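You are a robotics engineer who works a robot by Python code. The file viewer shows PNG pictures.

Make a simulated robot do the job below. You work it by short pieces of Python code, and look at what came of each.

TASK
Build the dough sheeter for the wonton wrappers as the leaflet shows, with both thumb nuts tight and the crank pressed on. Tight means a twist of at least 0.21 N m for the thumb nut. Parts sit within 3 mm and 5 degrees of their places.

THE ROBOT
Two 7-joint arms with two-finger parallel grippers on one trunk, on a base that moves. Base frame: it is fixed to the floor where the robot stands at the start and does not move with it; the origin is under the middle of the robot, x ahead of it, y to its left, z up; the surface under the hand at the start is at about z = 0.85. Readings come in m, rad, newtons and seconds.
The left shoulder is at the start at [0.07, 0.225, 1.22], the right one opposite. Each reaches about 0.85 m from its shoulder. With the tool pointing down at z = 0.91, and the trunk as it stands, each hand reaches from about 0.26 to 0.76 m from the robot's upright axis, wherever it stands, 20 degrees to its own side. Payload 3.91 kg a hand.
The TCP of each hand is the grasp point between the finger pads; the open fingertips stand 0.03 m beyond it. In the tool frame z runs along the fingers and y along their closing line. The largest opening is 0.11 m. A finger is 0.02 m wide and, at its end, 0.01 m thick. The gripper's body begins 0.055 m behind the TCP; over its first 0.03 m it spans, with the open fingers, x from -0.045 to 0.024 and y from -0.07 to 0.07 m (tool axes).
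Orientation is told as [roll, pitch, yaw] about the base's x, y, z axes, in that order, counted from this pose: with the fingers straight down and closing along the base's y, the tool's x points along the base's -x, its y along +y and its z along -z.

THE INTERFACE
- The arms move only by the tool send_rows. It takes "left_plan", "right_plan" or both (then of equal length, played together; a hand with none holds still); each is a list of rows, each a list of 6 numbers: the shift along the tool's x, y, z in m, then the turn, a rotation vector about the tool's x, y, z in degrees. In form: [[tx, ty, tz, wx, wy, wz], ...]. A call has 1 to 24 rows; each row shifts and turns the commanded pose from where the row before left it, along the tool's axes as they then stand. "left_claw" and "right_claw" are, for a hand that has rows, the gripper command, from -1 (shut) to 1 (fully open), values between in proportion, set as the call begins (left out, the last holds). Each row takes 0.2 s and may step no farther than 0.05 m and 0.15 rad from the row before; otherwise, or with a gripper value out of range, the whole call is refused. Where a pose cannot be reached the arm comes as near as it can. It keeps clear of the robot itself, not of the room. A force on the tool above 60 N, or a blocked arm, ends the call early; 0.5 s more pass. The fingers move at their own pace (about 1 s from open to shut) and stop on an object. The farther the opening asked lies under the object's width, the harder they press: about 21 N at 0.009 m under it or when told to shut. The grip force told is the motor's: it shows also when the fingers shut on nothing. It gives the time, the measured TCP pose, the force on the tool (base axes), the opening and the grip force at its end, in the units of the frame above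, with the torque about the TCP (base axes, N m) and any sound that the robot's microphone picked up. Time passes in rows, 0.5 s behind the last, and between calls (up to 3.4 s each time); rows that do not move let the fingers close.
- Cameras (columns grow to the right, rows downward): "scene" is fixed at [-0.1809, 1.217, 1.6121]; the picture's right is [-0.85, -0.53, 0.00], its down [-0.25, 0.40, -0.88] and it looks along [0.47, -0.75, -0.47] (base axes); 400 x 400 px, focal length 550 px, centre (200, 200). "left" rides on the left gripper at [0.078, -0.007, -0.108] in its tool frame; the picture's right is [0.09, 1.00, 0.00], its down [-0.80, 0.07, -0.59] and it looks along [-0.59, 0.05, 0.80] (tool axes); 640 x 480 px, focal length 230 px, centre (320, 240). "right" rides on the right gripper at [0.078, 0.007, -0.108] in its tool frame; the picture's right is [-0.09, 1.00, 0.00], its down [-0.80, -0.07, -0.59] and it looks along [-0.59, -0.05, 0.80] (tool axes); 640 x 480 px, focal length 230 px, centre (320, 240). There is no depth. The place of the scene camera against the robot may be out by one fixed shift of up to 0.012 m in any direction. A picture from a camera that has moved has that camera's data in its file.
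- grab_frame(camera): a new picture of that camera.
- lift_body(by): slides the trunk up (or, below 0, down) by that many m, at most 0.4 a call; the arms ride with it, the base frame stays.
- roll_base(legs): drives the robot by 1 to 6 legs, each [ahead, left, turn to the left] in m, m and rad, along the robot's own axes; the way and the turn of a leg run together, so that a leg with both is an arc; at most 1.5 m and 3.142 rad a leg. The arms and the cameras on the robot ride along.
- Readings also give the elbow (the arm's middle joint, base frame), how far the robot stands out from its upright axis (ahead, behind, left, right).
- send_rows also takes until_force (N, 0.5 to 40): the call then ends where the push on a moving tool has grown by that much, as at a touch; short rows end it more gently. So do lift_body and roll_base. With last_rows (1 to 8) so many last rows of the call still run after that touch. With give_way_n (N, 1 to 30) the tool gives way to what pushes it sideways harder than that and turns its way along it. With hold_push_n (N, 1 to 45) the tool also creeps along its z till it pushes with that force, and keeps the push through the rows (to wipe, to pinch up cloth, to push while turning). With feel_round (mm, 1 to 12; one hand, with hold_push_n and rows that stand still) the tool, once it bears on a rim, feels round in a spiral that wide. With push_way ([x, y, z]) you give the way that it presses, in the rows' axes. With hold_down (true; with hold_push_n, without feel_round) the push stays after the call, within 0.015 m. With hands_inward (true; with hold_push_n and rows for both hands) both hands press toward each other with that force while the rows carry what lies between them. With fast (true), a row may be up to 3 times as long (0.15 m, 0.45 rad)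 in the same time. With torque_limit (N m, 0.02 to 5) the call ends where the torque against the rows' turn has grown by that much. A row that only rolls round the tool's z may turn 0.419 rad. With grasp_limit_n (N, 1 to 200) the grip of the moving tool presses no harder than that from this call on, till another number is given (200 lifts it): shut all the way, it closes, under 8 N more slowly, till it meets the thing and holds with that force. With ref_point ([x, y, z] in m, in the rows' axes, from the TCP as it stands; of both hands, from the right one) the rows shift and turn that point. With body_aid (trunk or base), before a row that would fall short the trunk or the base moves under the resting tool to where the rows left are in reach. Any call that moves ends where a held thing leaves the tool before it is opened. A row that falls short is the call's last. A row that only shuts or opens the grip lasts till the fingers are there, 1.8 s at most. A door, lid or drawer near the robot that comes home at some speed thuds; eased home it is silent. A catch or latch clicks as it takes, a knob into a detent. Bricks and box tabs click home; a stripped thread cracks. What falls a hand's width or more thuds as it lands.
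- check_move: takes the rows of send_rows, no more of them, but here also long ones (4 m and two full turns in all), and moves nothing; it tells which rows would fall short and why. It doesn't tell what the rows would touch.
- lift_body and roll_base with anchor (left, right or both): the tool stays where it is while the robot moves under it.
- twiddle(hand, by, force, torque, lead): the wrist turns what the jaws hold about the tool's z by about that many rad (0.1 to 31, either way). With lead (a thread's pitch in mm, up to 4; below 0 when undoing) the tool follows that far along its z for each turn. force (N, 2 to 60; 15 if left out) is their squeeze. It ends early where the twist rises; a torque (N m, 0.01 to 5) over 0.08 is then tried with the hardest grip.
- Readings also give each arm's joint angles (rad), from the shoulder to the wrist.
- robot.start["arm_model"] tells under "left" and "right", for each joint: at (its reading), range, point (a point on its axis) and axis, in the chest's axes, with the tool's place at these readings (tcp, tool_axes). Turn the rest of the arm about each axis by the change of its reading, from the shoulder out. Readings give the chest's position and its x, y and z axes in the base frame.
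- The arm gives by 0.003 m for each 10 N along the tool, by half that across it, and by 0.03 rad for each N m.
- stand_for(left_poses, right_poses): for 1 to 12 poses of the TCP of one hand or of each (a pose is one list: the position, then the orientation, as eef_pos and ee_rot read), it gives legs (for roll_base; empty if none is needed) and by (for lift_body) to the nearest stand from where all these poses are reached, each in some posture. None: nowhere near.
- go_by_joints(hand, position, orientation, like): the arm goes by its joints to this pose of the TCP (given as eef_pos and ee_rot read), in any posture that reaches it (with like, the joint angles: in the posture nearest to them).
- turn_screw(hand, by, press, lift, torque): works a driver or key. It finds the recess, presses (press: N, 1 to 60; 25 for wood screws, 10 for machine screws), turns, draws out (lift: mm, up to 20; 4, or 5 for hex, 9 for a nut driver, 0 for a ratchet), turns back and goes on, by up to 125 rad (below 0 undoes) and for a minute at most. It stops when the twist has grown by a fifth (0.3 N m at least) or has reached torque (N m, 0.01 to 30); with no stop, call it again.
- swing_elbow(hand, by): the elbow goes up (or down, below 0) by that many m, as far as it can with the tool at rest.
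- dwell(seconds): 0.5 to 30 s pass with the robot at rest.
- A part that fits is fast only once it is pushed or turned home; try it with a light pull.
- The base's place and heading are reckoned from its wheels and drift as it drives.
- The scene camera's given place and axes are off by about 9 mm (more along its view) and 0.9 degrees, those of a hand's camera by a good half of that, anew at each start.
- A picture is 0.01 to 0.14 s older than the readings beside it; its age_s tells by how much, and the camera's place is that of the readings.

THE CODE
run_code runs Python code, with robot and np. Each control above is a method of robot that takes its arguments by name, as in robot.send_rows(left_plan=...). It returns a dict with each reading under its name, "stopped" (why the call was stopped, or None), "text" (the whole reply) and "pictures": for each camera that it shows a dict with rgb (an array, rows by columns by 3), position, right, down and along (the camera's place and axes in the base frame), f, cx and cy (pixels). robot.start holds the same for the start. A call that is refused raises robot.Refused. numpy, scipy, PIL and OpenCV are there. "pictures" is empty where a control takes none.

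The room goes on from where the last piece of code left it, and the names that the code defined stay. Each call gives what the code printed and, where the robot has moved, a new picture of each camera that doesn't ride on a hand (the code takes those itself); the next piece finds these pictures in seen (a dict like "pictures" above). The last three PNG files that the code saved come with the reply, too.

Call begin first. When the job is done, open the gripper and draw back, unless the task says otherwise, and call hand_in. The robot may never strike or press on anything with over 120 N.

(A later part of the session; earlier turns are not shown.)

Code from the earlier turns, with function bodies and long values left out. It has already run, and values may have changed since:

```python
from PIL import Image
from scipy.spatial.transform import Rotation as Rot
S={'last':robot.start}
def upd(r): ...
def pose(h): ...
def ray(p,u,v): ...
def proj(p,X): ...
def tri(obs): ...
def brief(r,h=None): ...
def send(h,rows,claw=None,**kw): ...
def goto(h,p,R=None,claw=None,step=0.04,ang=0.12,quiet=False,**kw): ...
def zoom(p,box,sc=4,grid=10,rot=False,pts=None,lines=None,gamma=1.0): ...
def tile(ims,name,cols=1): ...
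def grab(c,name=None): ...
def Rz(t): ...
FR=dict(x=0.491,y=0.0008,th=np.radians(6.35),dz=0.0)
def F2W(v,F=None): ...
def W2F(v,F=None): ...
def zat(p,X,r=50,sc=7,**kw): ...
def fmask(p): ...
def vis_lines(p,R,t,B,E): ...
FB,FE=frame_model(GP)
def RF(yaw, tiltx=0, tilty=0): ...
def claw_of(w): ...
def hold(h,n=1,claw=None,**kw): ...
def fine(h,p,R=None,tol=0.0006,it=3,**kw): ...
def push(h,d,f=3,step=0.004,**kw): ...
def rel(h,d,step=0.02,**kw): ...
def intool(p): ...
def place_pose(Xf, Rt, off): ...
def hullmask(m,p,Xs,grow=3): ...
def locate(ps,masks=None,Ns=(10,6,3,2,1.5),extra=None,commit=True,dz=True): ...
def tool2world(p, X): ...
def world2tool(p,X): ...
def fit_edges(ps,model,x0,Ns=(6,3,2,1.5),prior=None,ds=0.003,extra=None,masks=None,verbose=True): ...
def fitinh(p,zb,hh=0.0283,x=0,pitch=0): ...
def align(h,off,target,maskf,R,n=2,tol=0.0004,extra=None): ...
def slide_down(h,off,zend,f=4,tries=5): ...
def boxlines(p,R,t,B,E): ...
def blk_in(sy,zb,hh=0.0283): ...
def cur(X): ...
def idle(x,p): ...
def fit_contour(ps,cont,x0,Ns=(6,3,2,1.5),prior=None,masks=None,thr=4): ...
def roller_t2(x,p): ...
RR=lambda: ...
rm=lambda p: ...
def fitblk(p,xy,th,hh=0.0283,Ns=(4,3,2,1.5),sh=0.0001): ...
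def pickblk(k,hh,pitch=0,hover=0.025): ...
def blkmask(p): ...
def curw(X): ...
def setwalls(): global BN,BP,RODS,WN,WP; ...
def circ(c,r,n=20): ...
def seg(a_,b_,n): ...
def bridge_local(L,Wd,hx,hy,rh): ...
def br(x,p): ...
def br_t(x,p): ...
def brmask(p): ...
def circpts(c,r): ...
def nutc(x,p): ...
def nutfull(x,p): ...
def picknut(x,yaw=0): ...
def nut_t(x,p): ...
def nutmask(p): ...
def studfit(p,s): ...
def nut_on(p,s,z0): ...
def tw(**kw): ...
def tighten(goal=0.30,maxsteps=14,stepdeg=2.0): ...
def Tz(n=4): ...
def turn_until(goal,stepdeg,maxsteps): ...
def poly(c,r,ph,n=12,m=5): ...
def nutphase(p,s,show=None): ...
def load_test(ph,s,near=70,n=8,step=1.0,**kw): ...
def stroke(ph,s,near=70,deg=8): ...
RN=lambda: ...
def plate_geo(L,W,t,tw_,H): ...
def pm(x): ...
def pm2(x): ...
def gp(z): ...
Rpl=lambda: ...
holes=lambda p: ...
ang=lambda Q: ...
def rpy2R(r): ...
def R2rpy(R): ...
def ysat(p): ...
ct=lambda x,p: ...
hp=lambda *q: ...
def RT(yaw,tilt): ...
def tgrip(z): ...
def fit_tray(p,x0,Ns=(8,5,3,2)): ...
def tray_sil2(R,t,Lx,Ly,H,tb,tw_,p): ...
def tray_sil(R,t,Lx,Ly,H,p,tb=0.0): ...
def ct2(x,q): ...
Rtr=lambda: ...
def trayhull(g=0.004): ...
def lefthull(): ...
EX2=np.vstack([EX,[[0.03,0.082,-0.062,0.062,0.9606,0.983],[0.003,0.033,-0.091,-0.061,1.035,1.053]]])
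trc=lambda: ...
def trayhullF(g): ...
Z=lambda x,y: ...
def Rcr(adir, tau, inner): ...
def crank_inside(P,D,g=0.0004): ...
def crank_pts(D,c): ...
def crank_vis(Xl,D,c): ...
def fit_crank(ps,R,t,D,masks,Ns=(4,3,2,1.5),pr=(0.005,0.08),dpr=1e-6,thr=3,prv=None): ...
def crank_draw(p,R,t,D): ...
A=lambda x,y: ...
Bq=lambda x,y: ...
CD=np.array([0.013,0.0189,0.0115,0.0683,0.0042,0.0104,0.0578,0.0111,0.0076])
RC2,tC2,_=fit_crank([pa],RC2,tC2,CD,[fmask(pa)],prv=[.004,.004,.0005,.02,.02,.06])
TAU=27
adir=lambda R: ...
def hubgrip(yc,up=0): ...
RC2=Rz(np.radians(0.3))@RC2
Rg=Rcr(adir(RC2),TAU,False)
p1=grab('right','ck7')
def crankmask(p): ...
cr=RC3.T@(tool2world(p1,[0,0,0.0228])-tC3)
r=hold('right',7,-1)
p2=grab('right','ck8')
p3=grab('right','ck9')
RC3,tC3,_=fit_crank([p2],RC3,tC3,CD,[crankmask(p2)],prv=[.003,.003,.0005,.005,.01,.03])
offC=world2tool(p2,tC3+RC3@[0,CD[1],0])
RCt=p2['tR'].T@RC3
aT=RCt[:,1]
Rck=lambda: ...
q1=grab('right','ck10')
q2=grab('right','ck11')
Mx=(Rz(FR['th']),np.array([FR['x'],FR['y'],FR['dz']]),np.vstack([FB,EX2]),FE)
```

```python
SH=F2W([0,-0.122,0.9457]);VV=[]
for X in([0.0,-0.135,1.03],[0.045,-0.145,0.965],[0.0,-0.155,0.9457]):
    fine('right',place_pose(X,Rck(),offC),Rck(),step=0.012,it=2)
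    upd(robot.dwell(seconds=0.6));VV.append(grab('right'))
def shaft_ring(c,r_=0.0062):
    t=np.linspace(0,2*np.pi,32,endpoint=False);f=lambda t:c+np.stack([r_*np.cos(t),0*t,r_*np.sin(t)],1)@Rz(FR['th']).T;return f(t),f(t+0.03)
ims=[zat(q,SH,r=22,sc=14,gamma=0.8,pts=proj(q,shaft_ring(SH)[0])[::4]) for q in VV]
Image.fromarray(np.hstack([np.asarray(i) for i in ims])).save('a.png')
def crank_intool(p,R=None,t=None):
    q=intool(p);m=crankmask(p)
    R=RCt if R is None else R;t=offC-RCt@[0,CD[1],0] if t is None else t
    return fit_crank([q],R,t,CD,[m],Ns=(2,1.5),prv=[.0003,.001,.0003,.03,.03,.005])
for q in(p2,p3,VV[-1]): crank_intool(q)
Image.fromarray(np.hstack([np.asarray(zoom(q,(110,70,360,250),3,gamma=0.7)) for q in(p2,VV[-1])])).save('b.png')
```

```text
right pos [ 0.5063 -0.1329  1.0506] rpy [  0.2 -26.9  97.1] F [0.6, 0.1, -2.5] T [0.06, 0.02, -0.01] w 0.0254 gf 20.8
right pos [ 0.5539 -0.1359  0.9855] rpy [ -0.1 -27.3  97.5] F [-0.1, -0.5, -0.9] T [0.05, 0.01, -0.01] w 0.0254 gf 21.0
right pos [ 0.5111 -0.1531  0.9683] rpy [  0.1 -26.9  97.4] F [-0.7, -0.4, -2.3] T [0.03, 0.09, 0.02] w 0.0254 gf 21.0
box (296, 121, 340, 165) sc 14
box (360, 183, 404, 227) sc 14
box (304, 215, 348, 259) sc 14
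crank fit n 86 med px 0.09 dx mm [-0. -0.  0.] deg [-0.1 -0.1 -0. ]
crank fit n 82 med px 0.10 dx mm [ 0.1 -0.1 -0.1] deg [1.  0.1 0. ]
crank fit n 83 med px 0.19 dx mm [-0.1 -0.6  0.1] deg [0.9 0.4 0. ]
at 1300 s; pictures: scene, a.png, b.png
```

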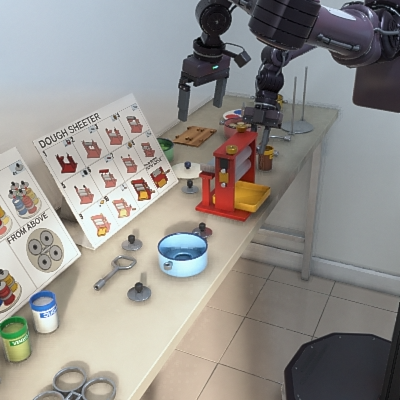

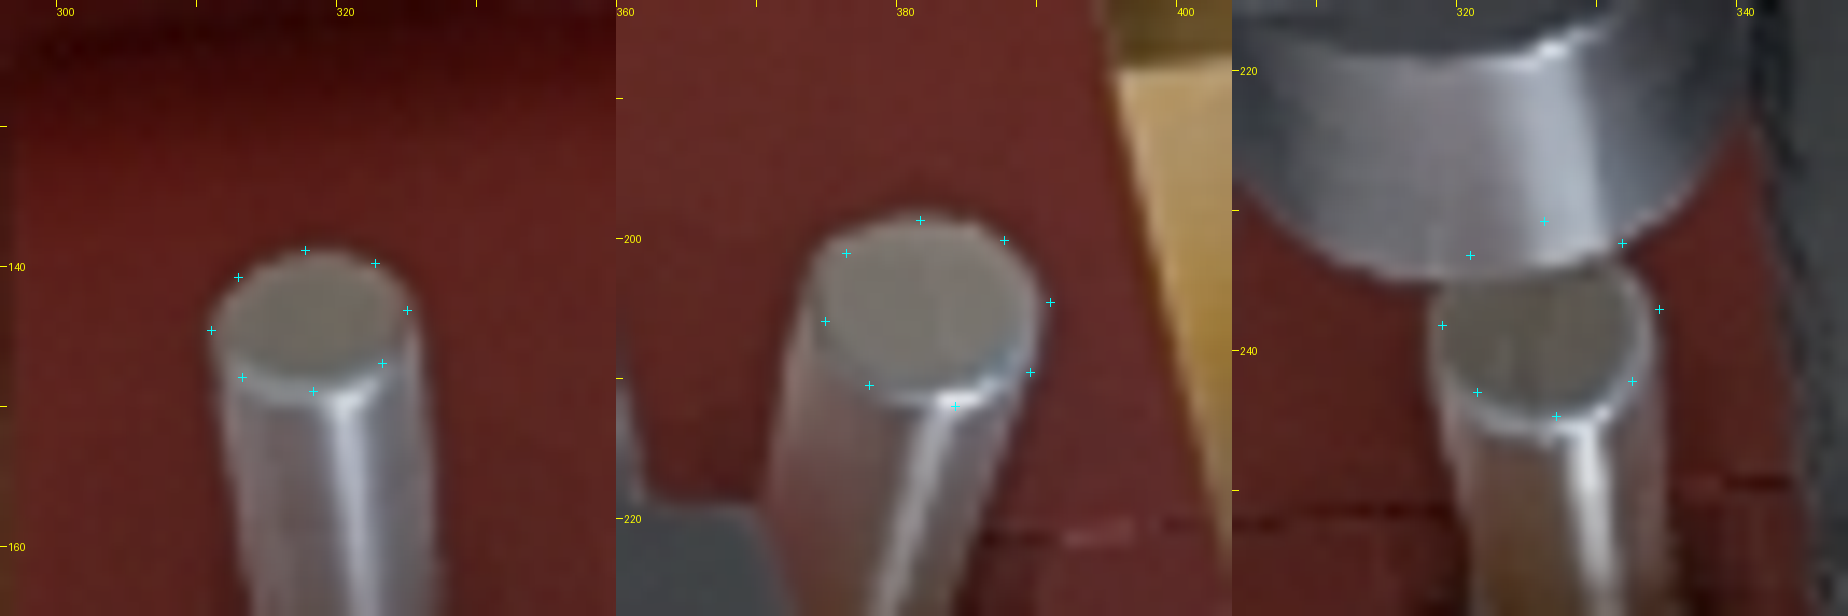

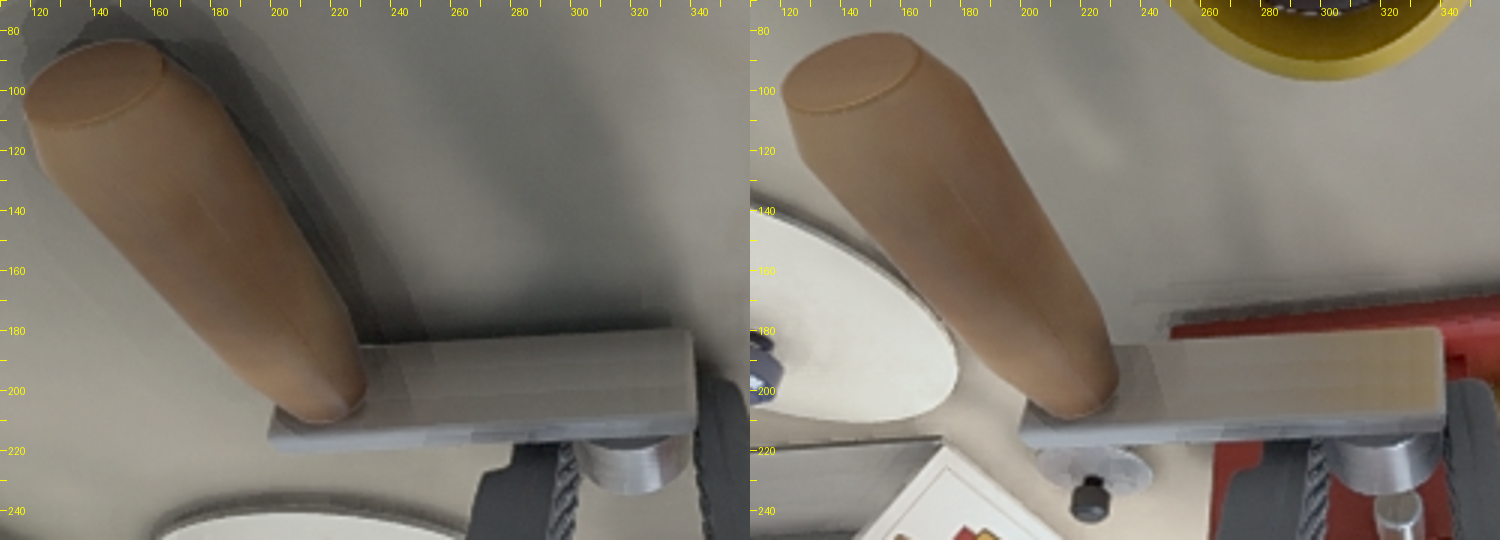

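```python
X,e_=tri([(VV[0],318.1,143.6),(VV[1],381.9,204.8),(VV[2],325.6,239.1)]);print(X,W2F(X),e_)
def onfy(p,u,v,fy):
    o,d=ray(p,u,v);o=W2F(o);d=Rz(FR['th']).T@d;return o+d*(fy-o[1])/d[1]
for q,uv in zip(VV,[(318.1,143.6),(381.9,204.8),(325.6,239.1)]): print(onfy(q,*uv,W2F(X)[1]),W2F(tool2world(q,offC)),W2F(q['tp']+q['tR']@offC))
def chull(p,g=0.003):
    t=offC-RCt@[0,CD[1],0];a=[[x,y,z] for x in(-.014,.07) for y in(-.007,.02) for z in(-.014,.014)];b=[[x,y,z] for x in(.045,.071) for y in(-.068,0) for z in(-.013,.013)]
    m=fmask(p)
    for s in(a,b): m=hullmask(m,intool(p),np.array(s)@RCt.T+t,3)
    return m
M=locate([q1,q2]+VV,[hullmask(chull(q),q,trayhullF(0.001),2) for q in[q1,q2]+VV],extra=EX2,Ns=(3,2,1.5),commit=False)
```

```text
[ 0.504  -0.1088  0.9476] [ 0.0007 -0.123   0.9466] [[-0.8, 0.1], [0.6, 0.8], [0.3, -0.9]]
[-0.     -0.123   0.9465] [-0.0002 -0.1353  1.0298] [-0.0004 -0.135   1.0292]
[ 0.001  -0.123   0.9458] [ 0.0471 -0.144   0.9658] [ 0.0464 -0.1439  0.9641]
[ 0.001  -0.123   0.9474] [ 0.0015 -0.1551  0.947 ] [ 0.002  -0.1555  0.9467]
fit n 675 med px 0.23
frame [0.4867 0.0147] th 7.56 dz -0.0009 change mm [-0.7  1.6 -1.9] deg 0.11
at 1300 s; pictures: none, as the robot has not moved
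```

```python
Rck=lambda:Rcr(FR['th']+np.pi/2,25.8,False)
ckc=lambda:W2F(pose('right')[0]+pose('right')[1]@offC)
fine('right',place_pose([0.0007,-0.129,0.9468],Rck(),offC),Rck(),step=0.005,tol=0.0004,it=4)
upd(robot.dwell(seconds=0.6));p=grab('right');print(ckc(),W2F(tool2world(p,offC)))
ay=Rz(FR['th'])@[0,1,0]
r=push('right',ay*0.016,f=5,step=0.001)
upd(robot.dwell(seconds=0.7));print(ckc(),S['last']['right_mean force'],S['last']['right_wrist_torque']);p5=grab('right')
Image.fromarray(np.hstack([np.asarray(zoom(q,(270,170,370,275),9,gamma=0.7)) for q in(p,p5)])).save('a.png')
```

```text
right pos [ 0.5088 -0.1274  0.9691] rpy [  0.1 -25.6  97.3] F [0.2, 0.2, -1.1] T [0.02, 0.05, 0.01] w 0.0254 gf 21.1
[ 0.0031 -0.1301  0.9474] [ 0.0032 -0.1294  0.9473]
right pos [ 0.5059 -0.1169  0.9694] rpy [ -0.1 -25.4  97.3] F [0.1, -2.7, -1.5] T [-0.04, 0.06, -0.02] w 0.0254 gf 21.5
STOPPED: stopped in row 15 (right hand): the force on the tool changed by as much as was asked; the commanded pose now lies on the row's line, as far along as the tool got
[ 0.0015 -0.1195  0.9476] [0.02, -2.12, -1.12] [-0.01, 0.04, 0.01]
at 1308 s; pictures: scene, a.png
```

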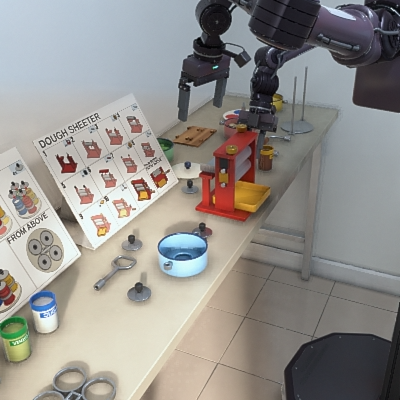

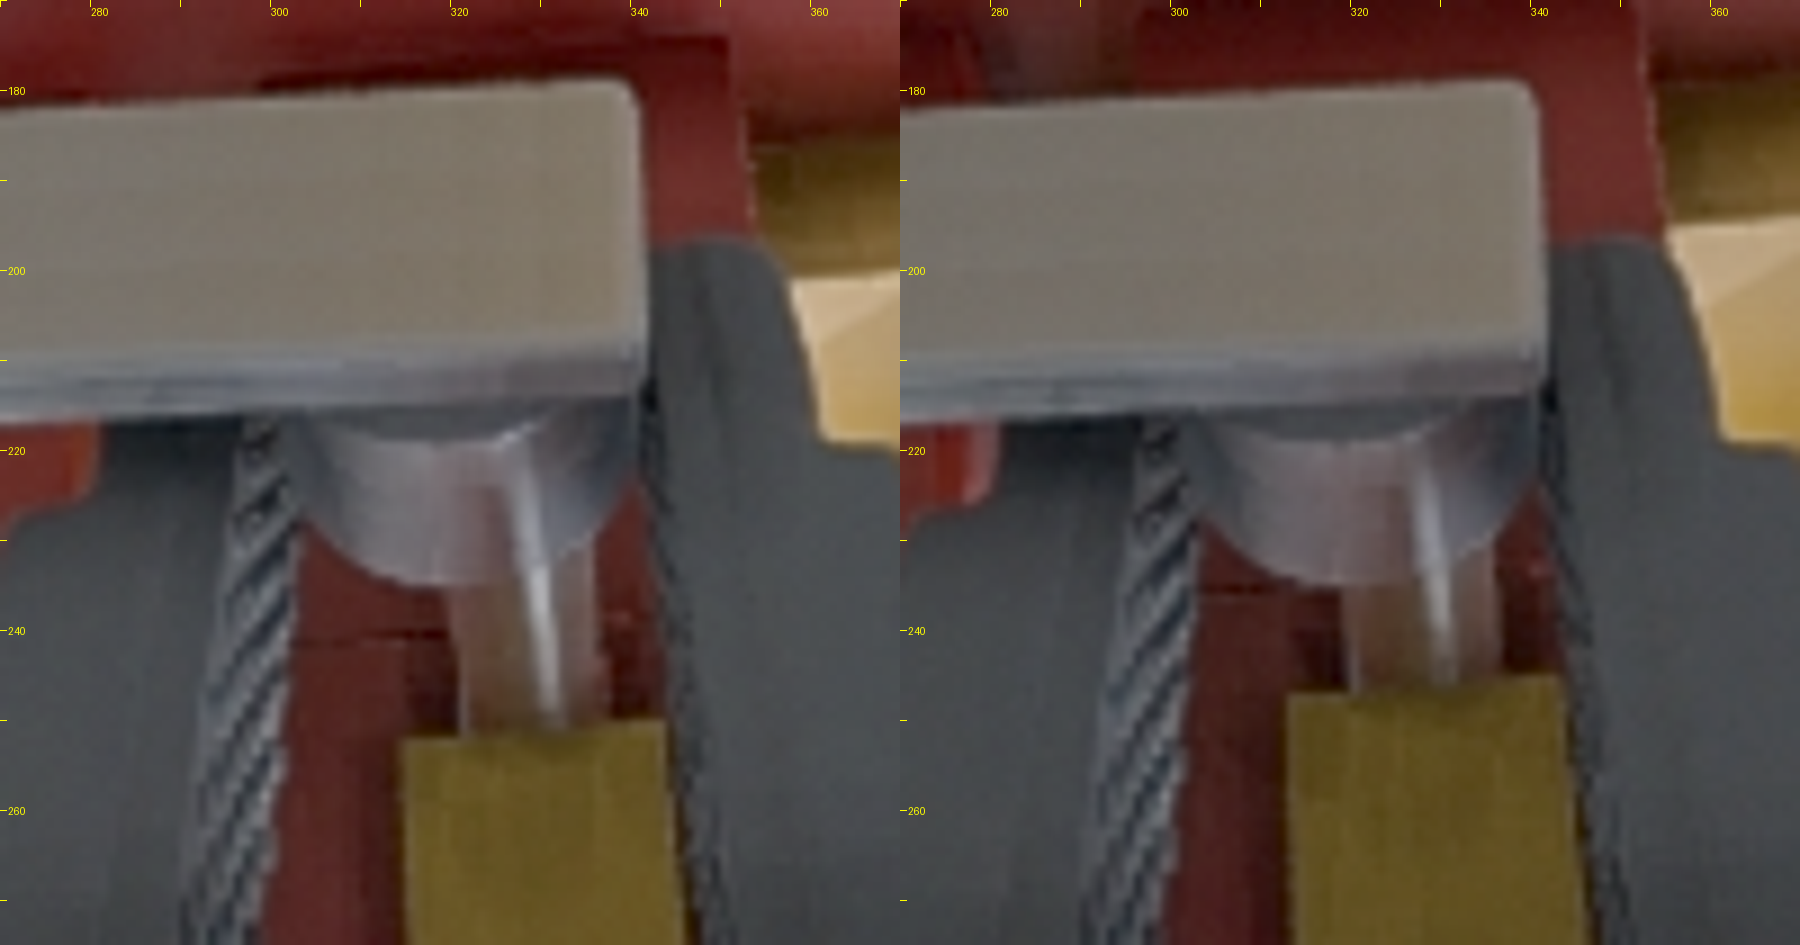

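```python
Rc5,tc5,_=crank_intool(p5)
q=intool(p5);ls=crank_draw(q,Rc5,tc5,CD)
axl=proj(q,np.array([[0,y,0] for y in(0.019,0.06)])@Rc5.T+tc5)
sides=[proj(q,np.array([[s*0.0064,y,0] for y in(0.019,0.06)])@Rc5.T+tc5) for s in(-1,1)]
shl=[proj(p5,F2W([[0.0007+s*0.0064,y,0.9466] for y in(-0.12,-0.08)])) for s in(-1,1)]
Image.fromarray(np.hstack([np.asarray(zoom(p5,(290,195,360,265),13,gamma=0.7,lines=l)) for l in(ls+[axl]+sides,shl)])).save('a.png')
```

```text
crank fit n 86 med px 0.24 dx mm [-0.1 -0.3  0. ] deg [0.6 0.7 0.1]
at 1308 s; pictures: a.png
```

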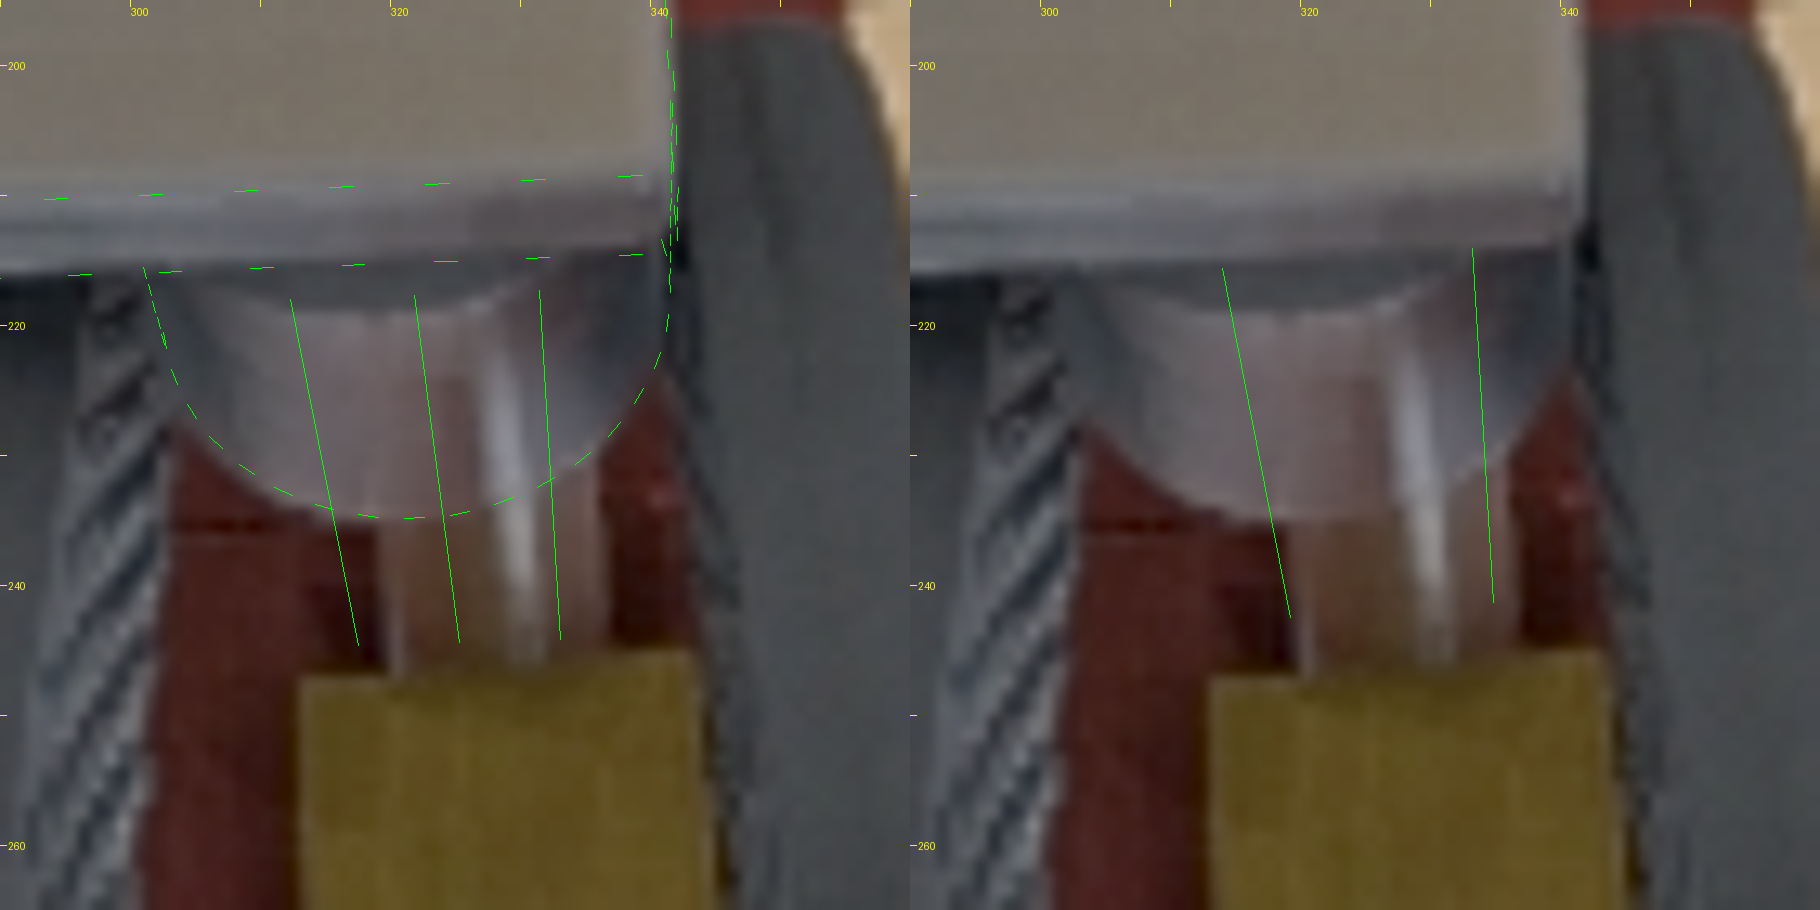

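```python
ax_=Rz(FR['th'])@[1,0,0]
def shaft_off(p,show=None):
    q=intool(p);t=offC-Rc5@[0,CD[1],0]
    a=np.asarray(p['rgb']).astype(float);g=a[...,1]/(a[...,0]+5)
    v0,v1=238,243;prof=g[v0:v1,305:343].mean(0);d=np.diff(prof)
    pr=[proj(q,np.array([[s*0.0064,y,0] for y in(0.019,0.06)])@Rc5.T+t) for s in(-1,1)]
    up_=sorted(np.interp((v0+v1)/2,l[:,1],l[:,0]) for l in pr)
    def pk(sg,c):
        i0=int(c-305-6);i0=max(i0,1);i1=min(i0+12,len(d)-1);i=i0+np.argmax(sg*d[i0:i1]);y0,y1,y2=sg*d[i-1:i+2];return 305+i+1+0.5*(y0-y2)/(y0-2*y1+y2)
    m=[pk(1,up_[0]),pk(-1,up_[1])];off=(np.mean(m)-np.mean(up_))*0.0128/(up_[1]-up_[0])
    print('edges',np.round(m,1),'pred',np.round(up_,1),'shaft is %.1f mm toward the front'%(off*1e3))
    if show: zoom(p,(290,195,360,265),13,gamma=0.7,lines=pr).save(show)
    return off
shaft_off(p5)
rel('right',-ay*0.004-ax_*0.002,step=0.002)
for k in range(3):
    upd(robot.dwell(seconds=0.6));p=grab('right');print(ckc());o=shaft_off(p,'a.png')
    if abs(o)<0.0005 or abs(o)>0.004: break
    rel('right',-ax_*o,step=0.002)
```

```text
edges [319.1 337. ] pred [316.6 332.7] shaft is 2.7 mm toward the front
right pos [ 0.5052 -0.1193  0.9692] rpy [  0.  -25.5  97.3] F [-0.6, -1.0, -1.3] T [0.04, 0.05, -0.02] w 0.0254 gf 21.0
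[ 0.0004 -0.1218  0.9474]
edges [317.  334.5] pred [316.6 332.7] shaft is 0.8 mm toward the front
right pos [ 0.504  -0.1191  0.9672] rpy [  0.  -25.5  97.3] F [-0.4, -0.7, -1.7] T [0.06, 0.02, -0.04] w 0.0254 gf 20.9
[-0.0009 -0.1213  0.9454]
edges [315.9 332.9] pred [316.6 332.7] shaft is -0.2 mm toward the front
at 1311 s; pictures: scene, a.png
```

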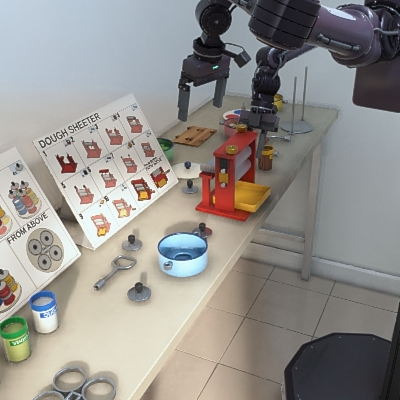

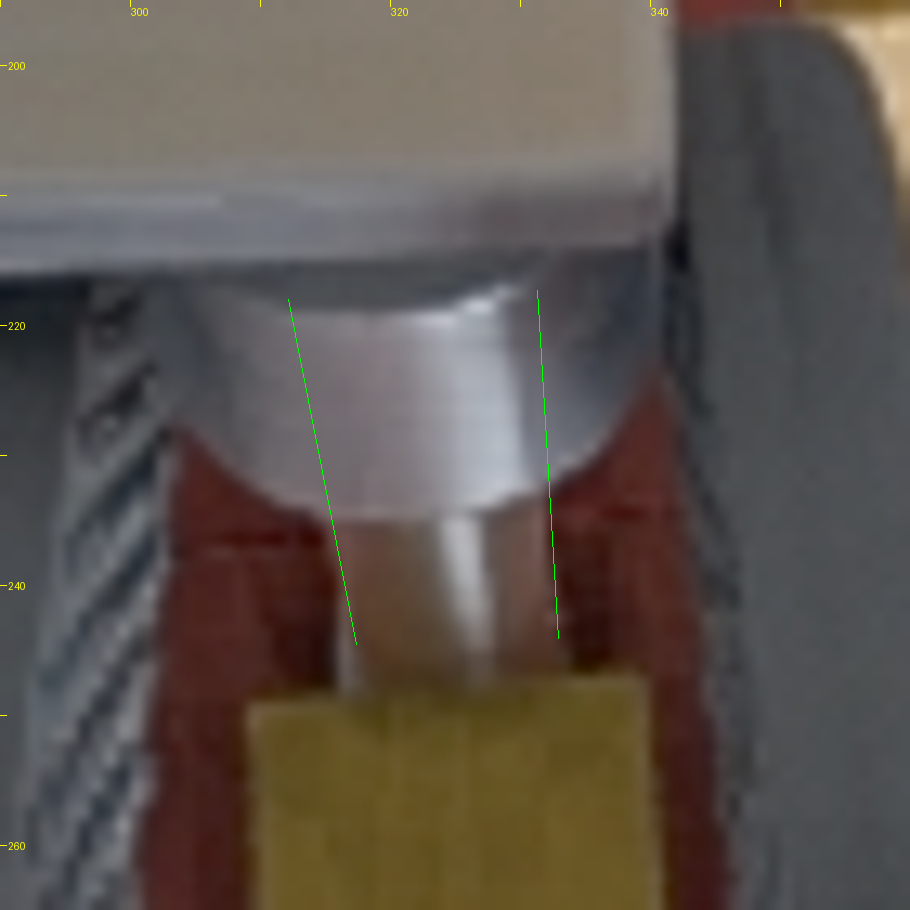

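```python
r=push('right',ay*0.012+[0,0,0.0008],f=6,step=0.001)
upd(robot.dwell(seconds=0.7));print(ckc(),S['last']['right_mean force'],S['last']['right_wrist_torque']);p6=grab('right');shaft_off(p6,'a.png');crank_intool(p6);
```

```text
right pos [ 0.5035 -0.1156  0.968 ] rpy [  0.2 -25.2  97.2] F [1.0, -2.7, -1.0] T [-0.02, 0.03, -0.01] w 0.0254 gf 21.1
STOPPED: stopped in row 9 (right hand): the force on the tool changed by as much as was asked; the commanded pose now lies on the row's line, as far along as the tool got
[-0.0009 -0.1181  0.9462] [0.43, -2.61, -1.0] [-0.03, 0.03, 0.02]
edges [315.4 332.8] pred [316.6 332.7] shaft is -0.4 mm toward the front
crank fit n 84 med px 0.25 dx mm [-0.1 -0.3 -0. ] deg [0.9 0.7 0.1]
at 1314 s; pictures: scene, a.png
```

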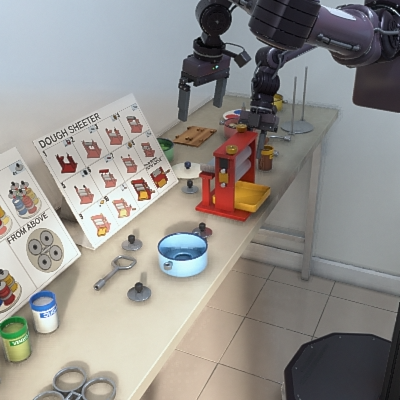

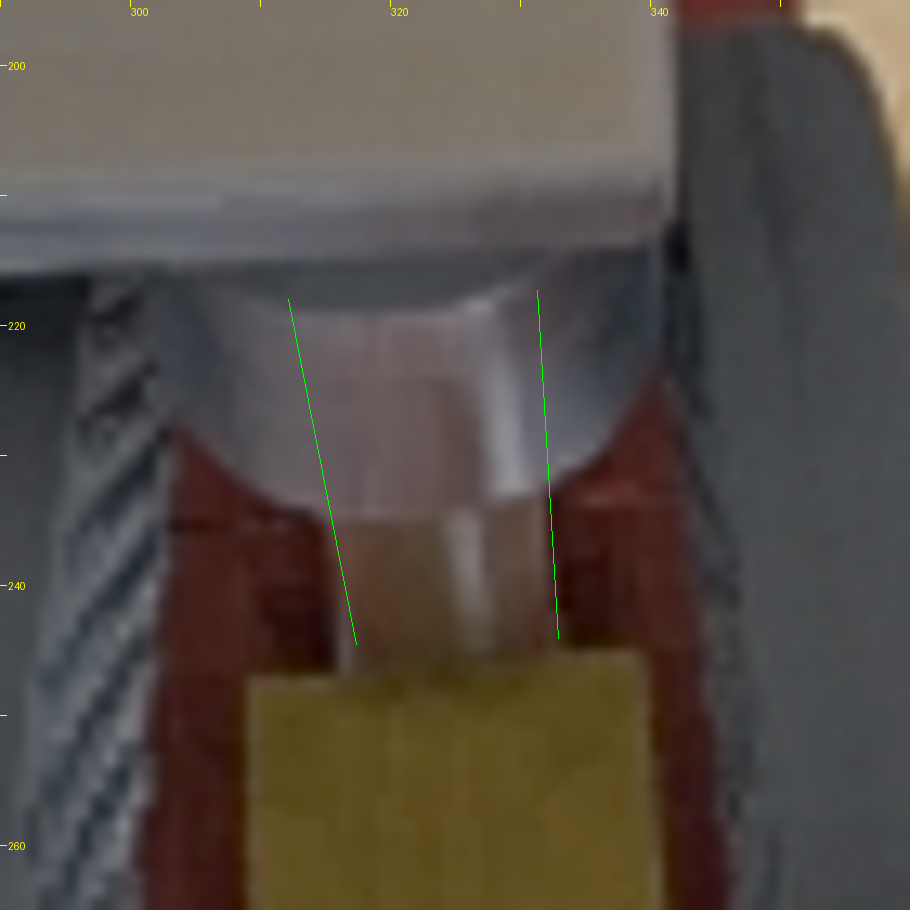

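```python
def nudge(d,n=3,**kw):
    R_=pose('right')[1];v=R_.T@np.array(d,float)
    r=send('right',[list(map(float,np.r_[v,0,0,0]))]+[[0,0,0,0,0,0]]*n,**kw)
    Fm=Rz(FR['th']).T@np.array(r.get('right_mean force') or r['right_force']);Tq=Rz(FR['th']).T@np.array(r['right_wrist_torque'])
    print(np.round(ckc(),4),'F',np.round(Fm,1),'T',np.round(Tq,2),r['stopped'] or '',[l for l in r['text'].split('\n') if 'sound' in l.lower() or 'click' in l.lower()]);return r
nudge(ay*0.0003)
for k in range(3): nudge([0,0,0.0006])
nudge([0,0,-0.0018])
for k in range(3): nudge([0,0,-0.0006])
```

```text
[-0.0009 -0.1181  0.9462] F [ 0.  -2.7 -1.2] T [-0.05  0.05 -0.01]  []
[-0.001  -0.1181  0.9465] F [ 0.2 -3.  -2.3] T [-0.08  0.06  0.02]  []
[-0.0008 -0.1181  0.9467] F [-1.1 -3.1 -2.5] T [-0.05  0.1  -0.02]  []
[-0.0008 -0.1181  0.9467] F [-0.7 -3.5 -2.5] T [-0.06  0.11  0.02]  []
[-0.0008 -0.1181  0.9467] F [ 0.1 -3.2 -0.9] T [-0.07  0.06  0.01]  []
[-0.0008 -0.1181  0.9463] F [ 0.2 -3.1 -0.1] T [-0.06  0.03  0.05]  []
[-0.0007 -0.1181  0.9458] F [ 0.1 -3.3  0. ] T [-0.04  0.05  0.01]  []
[-0.0009 -0.1187  0.9462] F [-0.1 -2.9 -0.1] T [-0.07  0.05  0.01]  []
at 1321 s; pictures: scene
```

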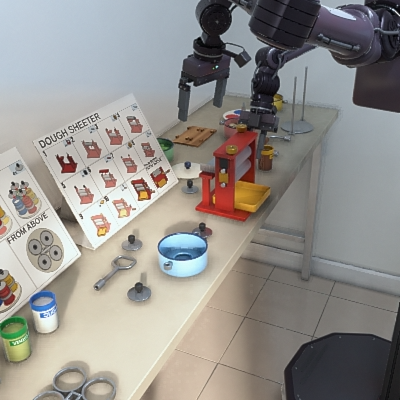

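```python
way=[float(v) for v in pose('right')[1].T@ay]
r=send('right',[[0,0,0,0,0,0]]*5,hold_push_n=12,feel_round=3,push_way=way);brief(r,'right')
print([l for l in r['text'].split('\n') if not l.startswith(('left_','right_','chest','trunk','robot','stands'))]);print(ckc())
upd(robot.dwell(seconds=0.5));p6=grab('right');crank_intool(p6);zoom(p6,(270,170,370,275),9,gamma=0.7).save('a.png')
```

```text
right pos [ 0.5009 -0.0981  0.9652] rpy [  0.5 -24.1  97.4] F [-0.3, -5.2, 0.4] T [-0.17, 0.07, 0.07] w 0.0254 gf 21.4
STOPPED: stopped in row 5 (right hand): it sank and bears again, or is held from two sides; the commanded pose is now the measured one
  >> heard: snap
['time: 1324.1', "right joints allow a turn about the tool's z of: [2.269, -4.363]", 'the right tool went since the first touch: [-0.0023, 0.019, -0.0017]', 'heard: snap', 'stopped in row 5 (right hand): it sank and bears again, or is held from two sides; the commanded pose is now the measured one']
[-0.0013 -0.1007  0.9431]
crank fit n 80 med px 0.17 dx mm [ 0.  -0.9  0. ] deg [1.2 1.2 0. ]
at 1325 s; pictures: scene, a.png
```

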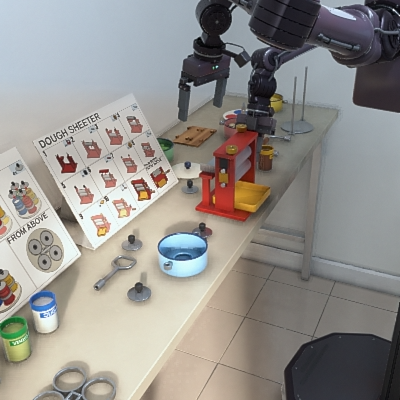

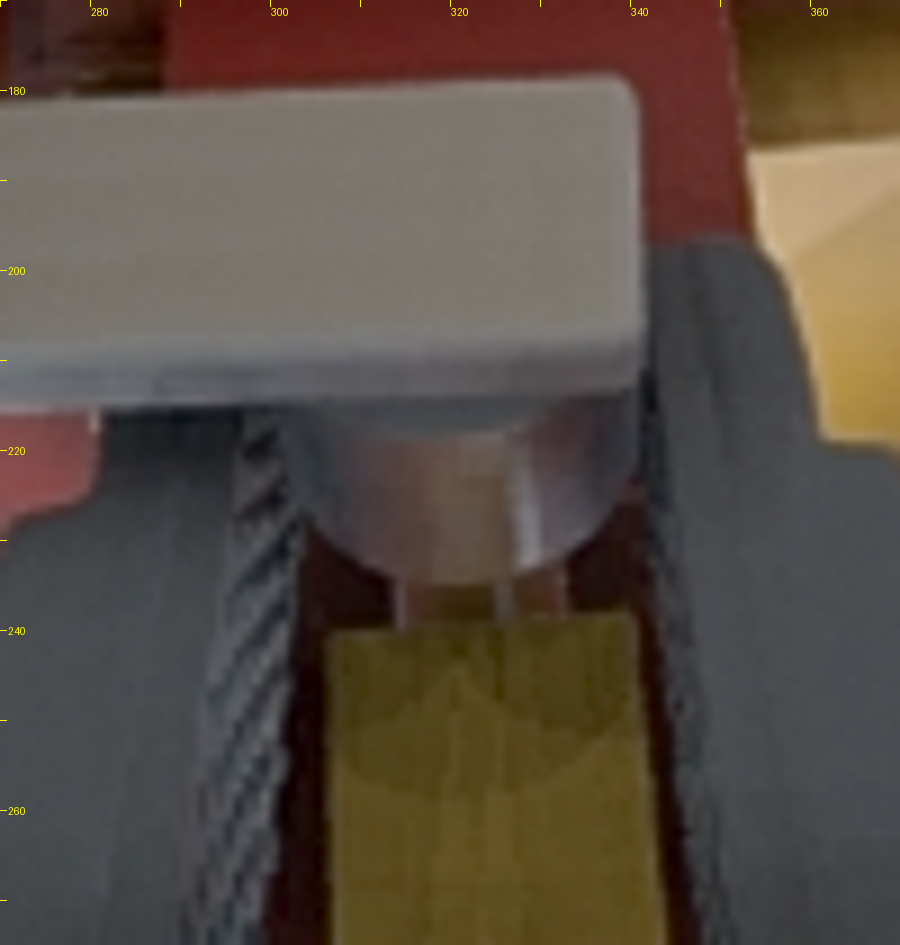

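```python
r=push('right',ay*0.006,f=9,step=0.001);print(ckc());nudge([0,0,0])
r=nudge(-ay*0.0015)
for k in range(8):
    r=nudge(-ay*0.001)
    if (Rz(FR['th']).T@np.array(r['right_mean force']))[1]>4.5: break
p7=grab('right');crank_intool(p7);zoom(p7,(270,170,370,275),9,gamma=0.7).save('a.png')
```

```text
right pos [ 0.5008 -0.0977  0.9652] rpy [  0.3 -23.5  97.3] F [-0.6, -5.4, -0.5] T [-0.16, 0.01, -0.02] w 0.0254 gf 21.1
STOPPED: stopped in row 7 (right hand): the force on the tool changed by as much as was asked; the commanded pose now lies on the row's line, as far along as the tool got
[-0.0013 -0.1005  0.943 ]
[-0.0013 -0.1005  0.9431] F [-1.  -4.6 -0.3] T [-0.17  0.06  0.  ]  []
[-0.0013 -0.1005  0.9431] F [-0.6 -3.1 -0.9] T [-0.09  0.03  0.06]  []
[-0.0013 -0.1005  0.9431] F [-0.8 -1.7 -0.7] T [-0.08  0.05  0.03]  []
[-0.0013 -0.1006  0.9431] F [-0.   1.5 -1.3] T [-0.03  0.04 -0.04]  []
[-0.0013 -0.1005  0.9432] F [-0.1  4.2 -1.4] T [ 0.02  0.08 -0.02]  []
[-0.0004 -0.1012  0.9439] F [ 0.3  4.5 -1.8] T [ 0.1   0.03 -0.03]  []
[-0.0004 -0.1013  0.9439] F [ 0.4  5.7 -2.1] T [0.05 0.03 0.  ]  []
crank fit n 63 med px 0.25 dx mm [-0.  -0.8  0. ] deg [0.1 1.6 0.1]
at 1333 s; pictures: scene, a.png
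```

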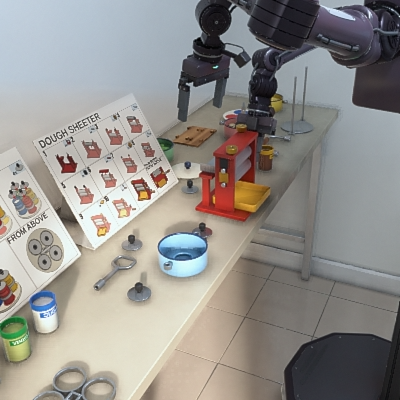

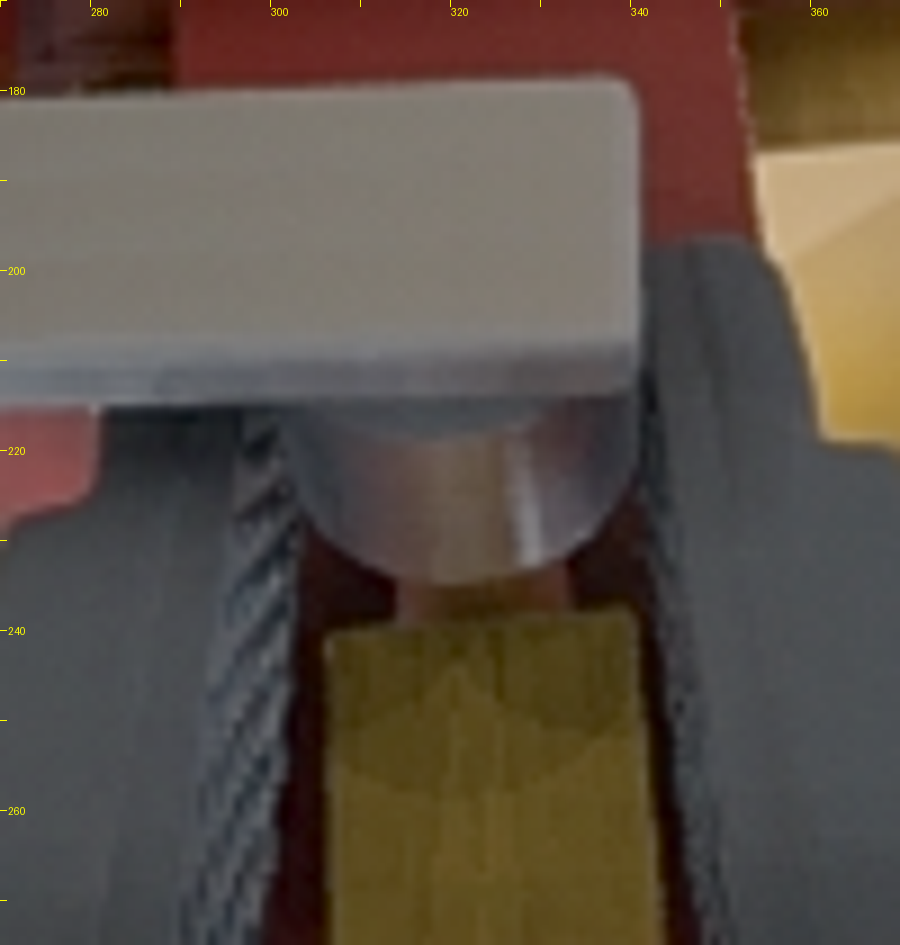

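```python
nudge(ay*0.002)
r=hold('right',5,claw_of(0.040));brief(r,'right')
upd(robot.dwell(seconds=2));p8=grab('right')
r=push('right',np.array([0,0,0.035]),f=3,step=0.004)
rel('right',-ay*0.03+[0,0,0.02],claw=claw_of(0.08))
upd(robot.dwell(seconds=2));p9=grab('right')
tile([zoom(q,(110,70,470,275),4,gamma=0.7) for q in(p8,p9)],'a.png')
```

```text
[-0.0004 -0.1013  0.9439] F [ 0.4  3.  -1.1] T [0.1  0.03 0.01]  []
right pos [ 0.501  -0.0991  0.9658] rpy [  0.2 -24.4  97.2] F [0.1, 0.5, 0.4] T [0.0, 0.0, 0.01] w 0.0404 gf 0.0
right pos [ 0.5016 -0.099   1.0006] rpy [  0.3 -24.4  97.1] F [-0.3, -0.5, -0.2] T [-0.01, -0.03, -0.01] w 0.0404 gf 0.1
right pos [ 0.5062 -0.1298  1.0195] rpy [  0.3 -24.4  97.1] F [-1.7, 0.1, 0.0] T [0.0, 0.01, 0.0] w 0.0804 gf 0.1
at 1343 s; pictures: scene, a.png
```

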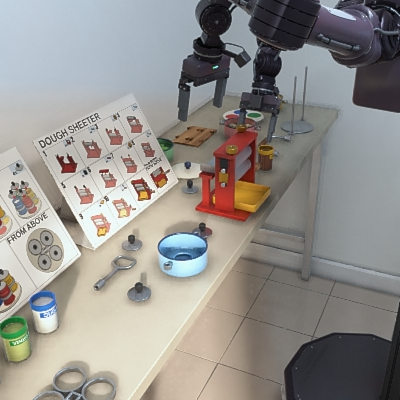

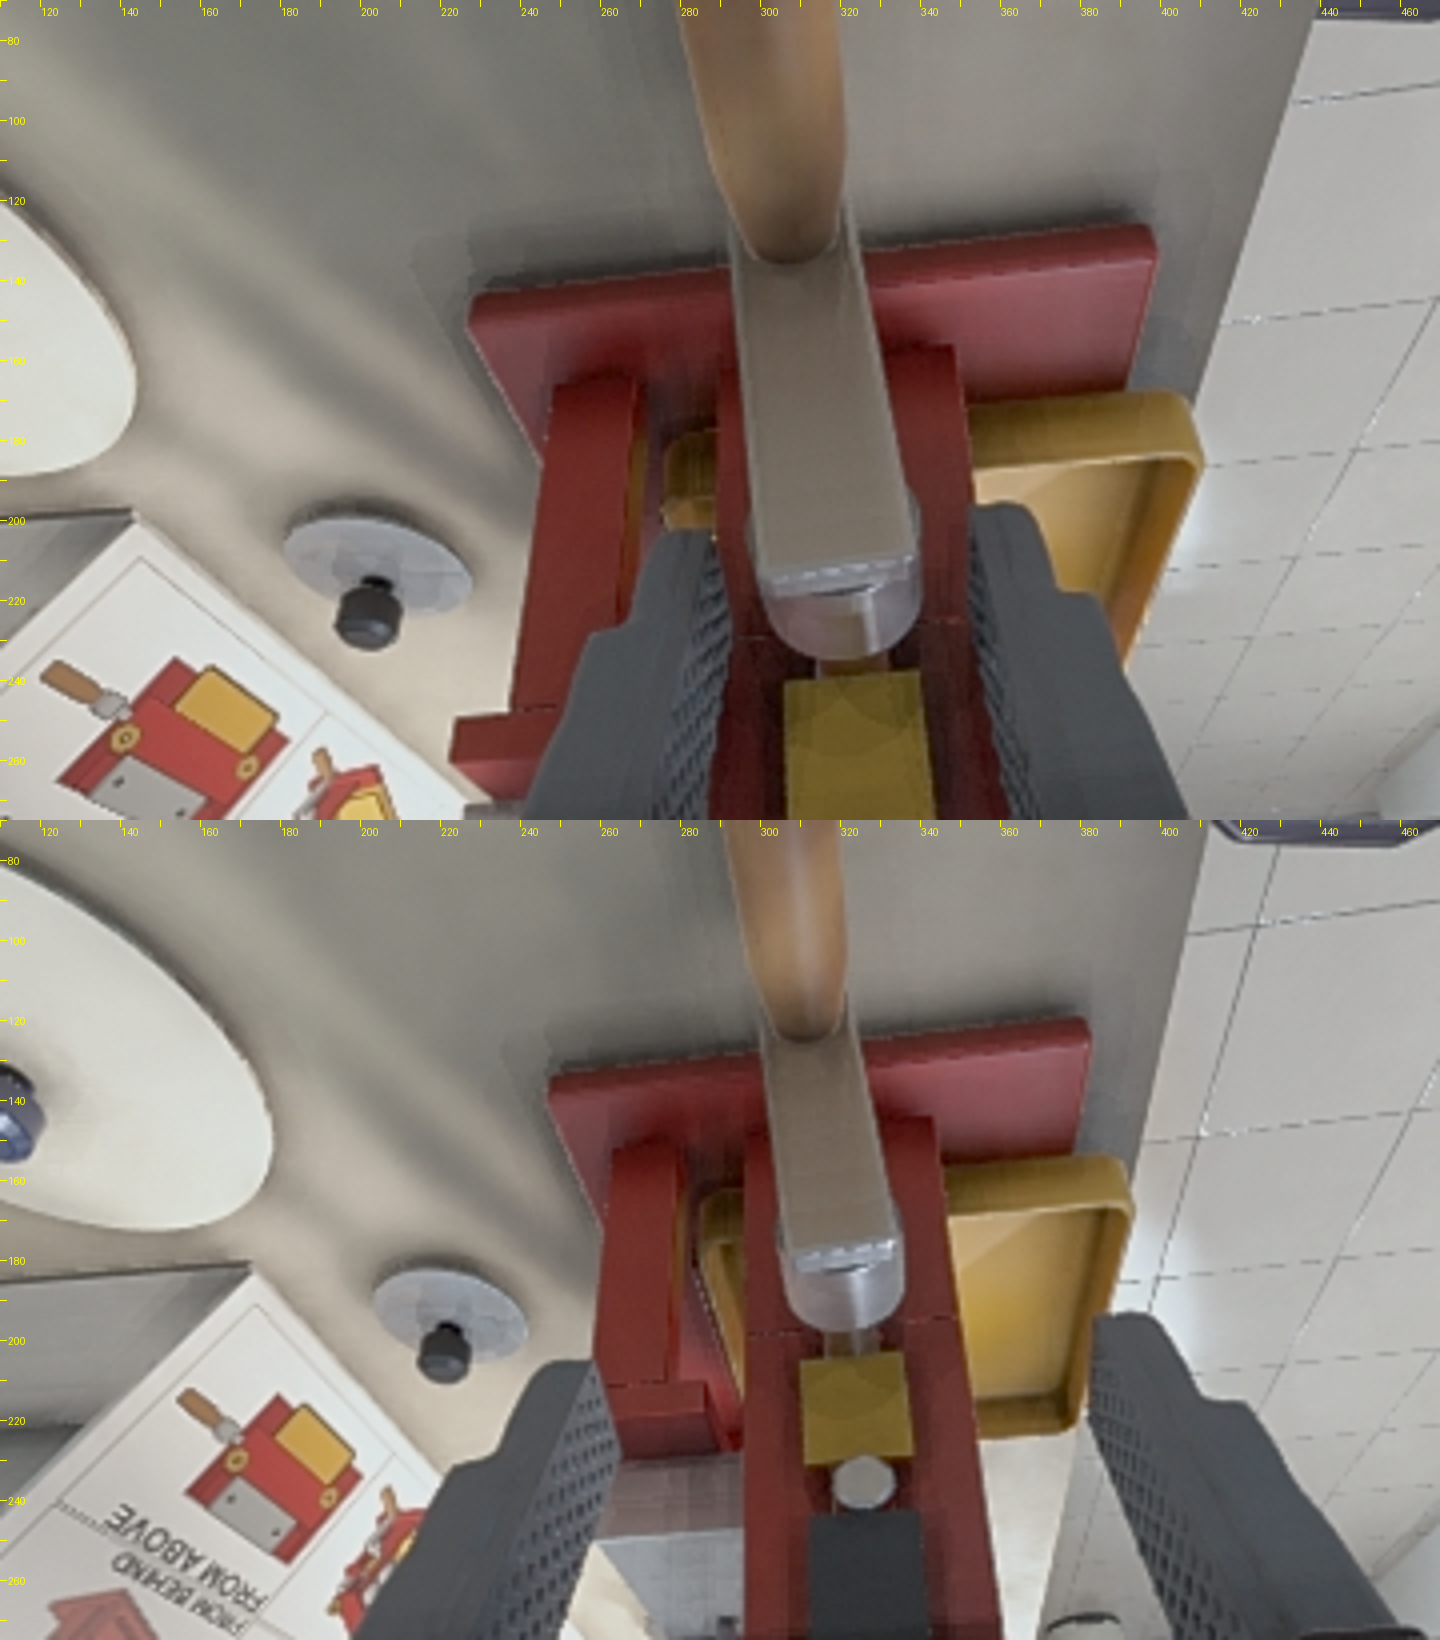

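```python
goto('right',F2W([0.0,-0.15,1.10]),RF(60),claw=1)
goto('right',F2W([0.035,-0.135,1.085]),RF(0))
upd(robot.dwell(seconds=0.6));pt_=grab('right','fin1')
def crankF(ang,fy): # local x = arm, y = hub axis
    a=np.radians(ang);u=np.array([np.sin(a),0,-np.cos(a)]);y=np.array([0,1.,0]);return Rz(FR['th'])@np.stack([u,y,np.cross(u,y)],1),F2W([0,fy,0.9457])
def crankhullW(R_,t_): return [np.array(s)@R_.T+t_ for s in([[x,y,z] for x in(-.014,.07) for y in(-.008,.02) for z in(-.014,.014)],[[x,y,z] for x in(.045,.071) for y in(-.068,0) for z in(-.013,.013)])]
Rk,tk=crankF(4,-0.121)
def cmask(q):
    m=hullmask(fmask(q),q,trayhullF(0.001),2)
    for s in crankhullW(Rk,tk): m=hullmask(m,q,s,3)
    return m
FRs=dict(FR)
for q in(p8,p9,pt_):
    FR.update(FRs);M=locate([q],[cmask(q)],extra=EX2,Ns=(3,2,1.5))
    R_,t_,_=fit_crank([q],*crankF(4,-0.121),CD,[fmask(q)],prv=[.001,.003,.002,.02,.08,.02])
    Rf=Rz(FR['th']).T@R_;print('   origin',W2F(t_),'open end',W2F(t_+R_@[0,CD[1],0]),'arm angle %.1f'%np.degrees(np.arctan2(Rf[0,0],-Rf[2,0])),'axis',Rf[:,1])
zoom(pt_,(240,20,560,220),6,gamma=0.7,lines=vis_lines(pt_,*M[:2],np.vstack([M[2],EX2]),M[3])+crank_draw(pt_,R_,t_,CD)).save('a.png');FR.update(FRs)
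```

```text
right pos [ 0.5059 -0.135   1.1021] rpy [-0.2 -0.2 67.7] F [-0.5, -0.6, 0.4] T [0.02, 0.01, 0.04] w 0.1101 gf 0.0
right pos [ 0.5408 -0.1172  1.0856] rpy [-0.2  0.2  7.5] F [0.5, -0.8, 0.8] T [-0.01, 0.01, 0.01] w 0.1101 gf 0.1
fit n 89 med px 0.15
frame [0.4862 0.0144] th 7.57 dz -0.0005 change mm [-1.2  1.3 -1.5] deg 0.12
crank fit n 109 med px 0.22 dx mm [-1.2 -3.  -0. ] deg [ 0.8 -1.3  0.4]
   origin [-0.0001 -0.124   0.9469] open end [ 0.0002 -0.1051  0.9471] arm angle 5.3 axis [0.0137 0.9999 0.0087]
fit n 142 med px 0.28
frame [0.4884 0.0158] th 6.29 dz -0.0007 change mm [ 1.   2.7 -1.7] deg -1.16
crank fit n 130 med px 0.26 dx mm [-1.2 -4.1  1. ] deg [ 0.1 -2.   0.2]
   origin [ 0.001  -0.1251  0.947 ] open end [ 0.001  -0.1062  0.9471] arm angle 6.0 axis [0.0016 1.     0.0043]
fit n 274 med px 0.28
frame [0.4872 0.014 ] th 7.33 dz 0.0003 change mm [-0.2  0.9 -0.7] deg -0.12
crank fit n 145 med px 0.21 dx mm [ 0.1 -1.5  0.8] deg [-0.  -0.6  1.9]
   origin [ 0.0008 -0.1225  0.9457] open end [ 0.0007 -0.1036  0.9463] arm angle 4.6 axis [-0.0028  0.9995  0.0326]
at 1348 s; pictures: scene, a.png
```

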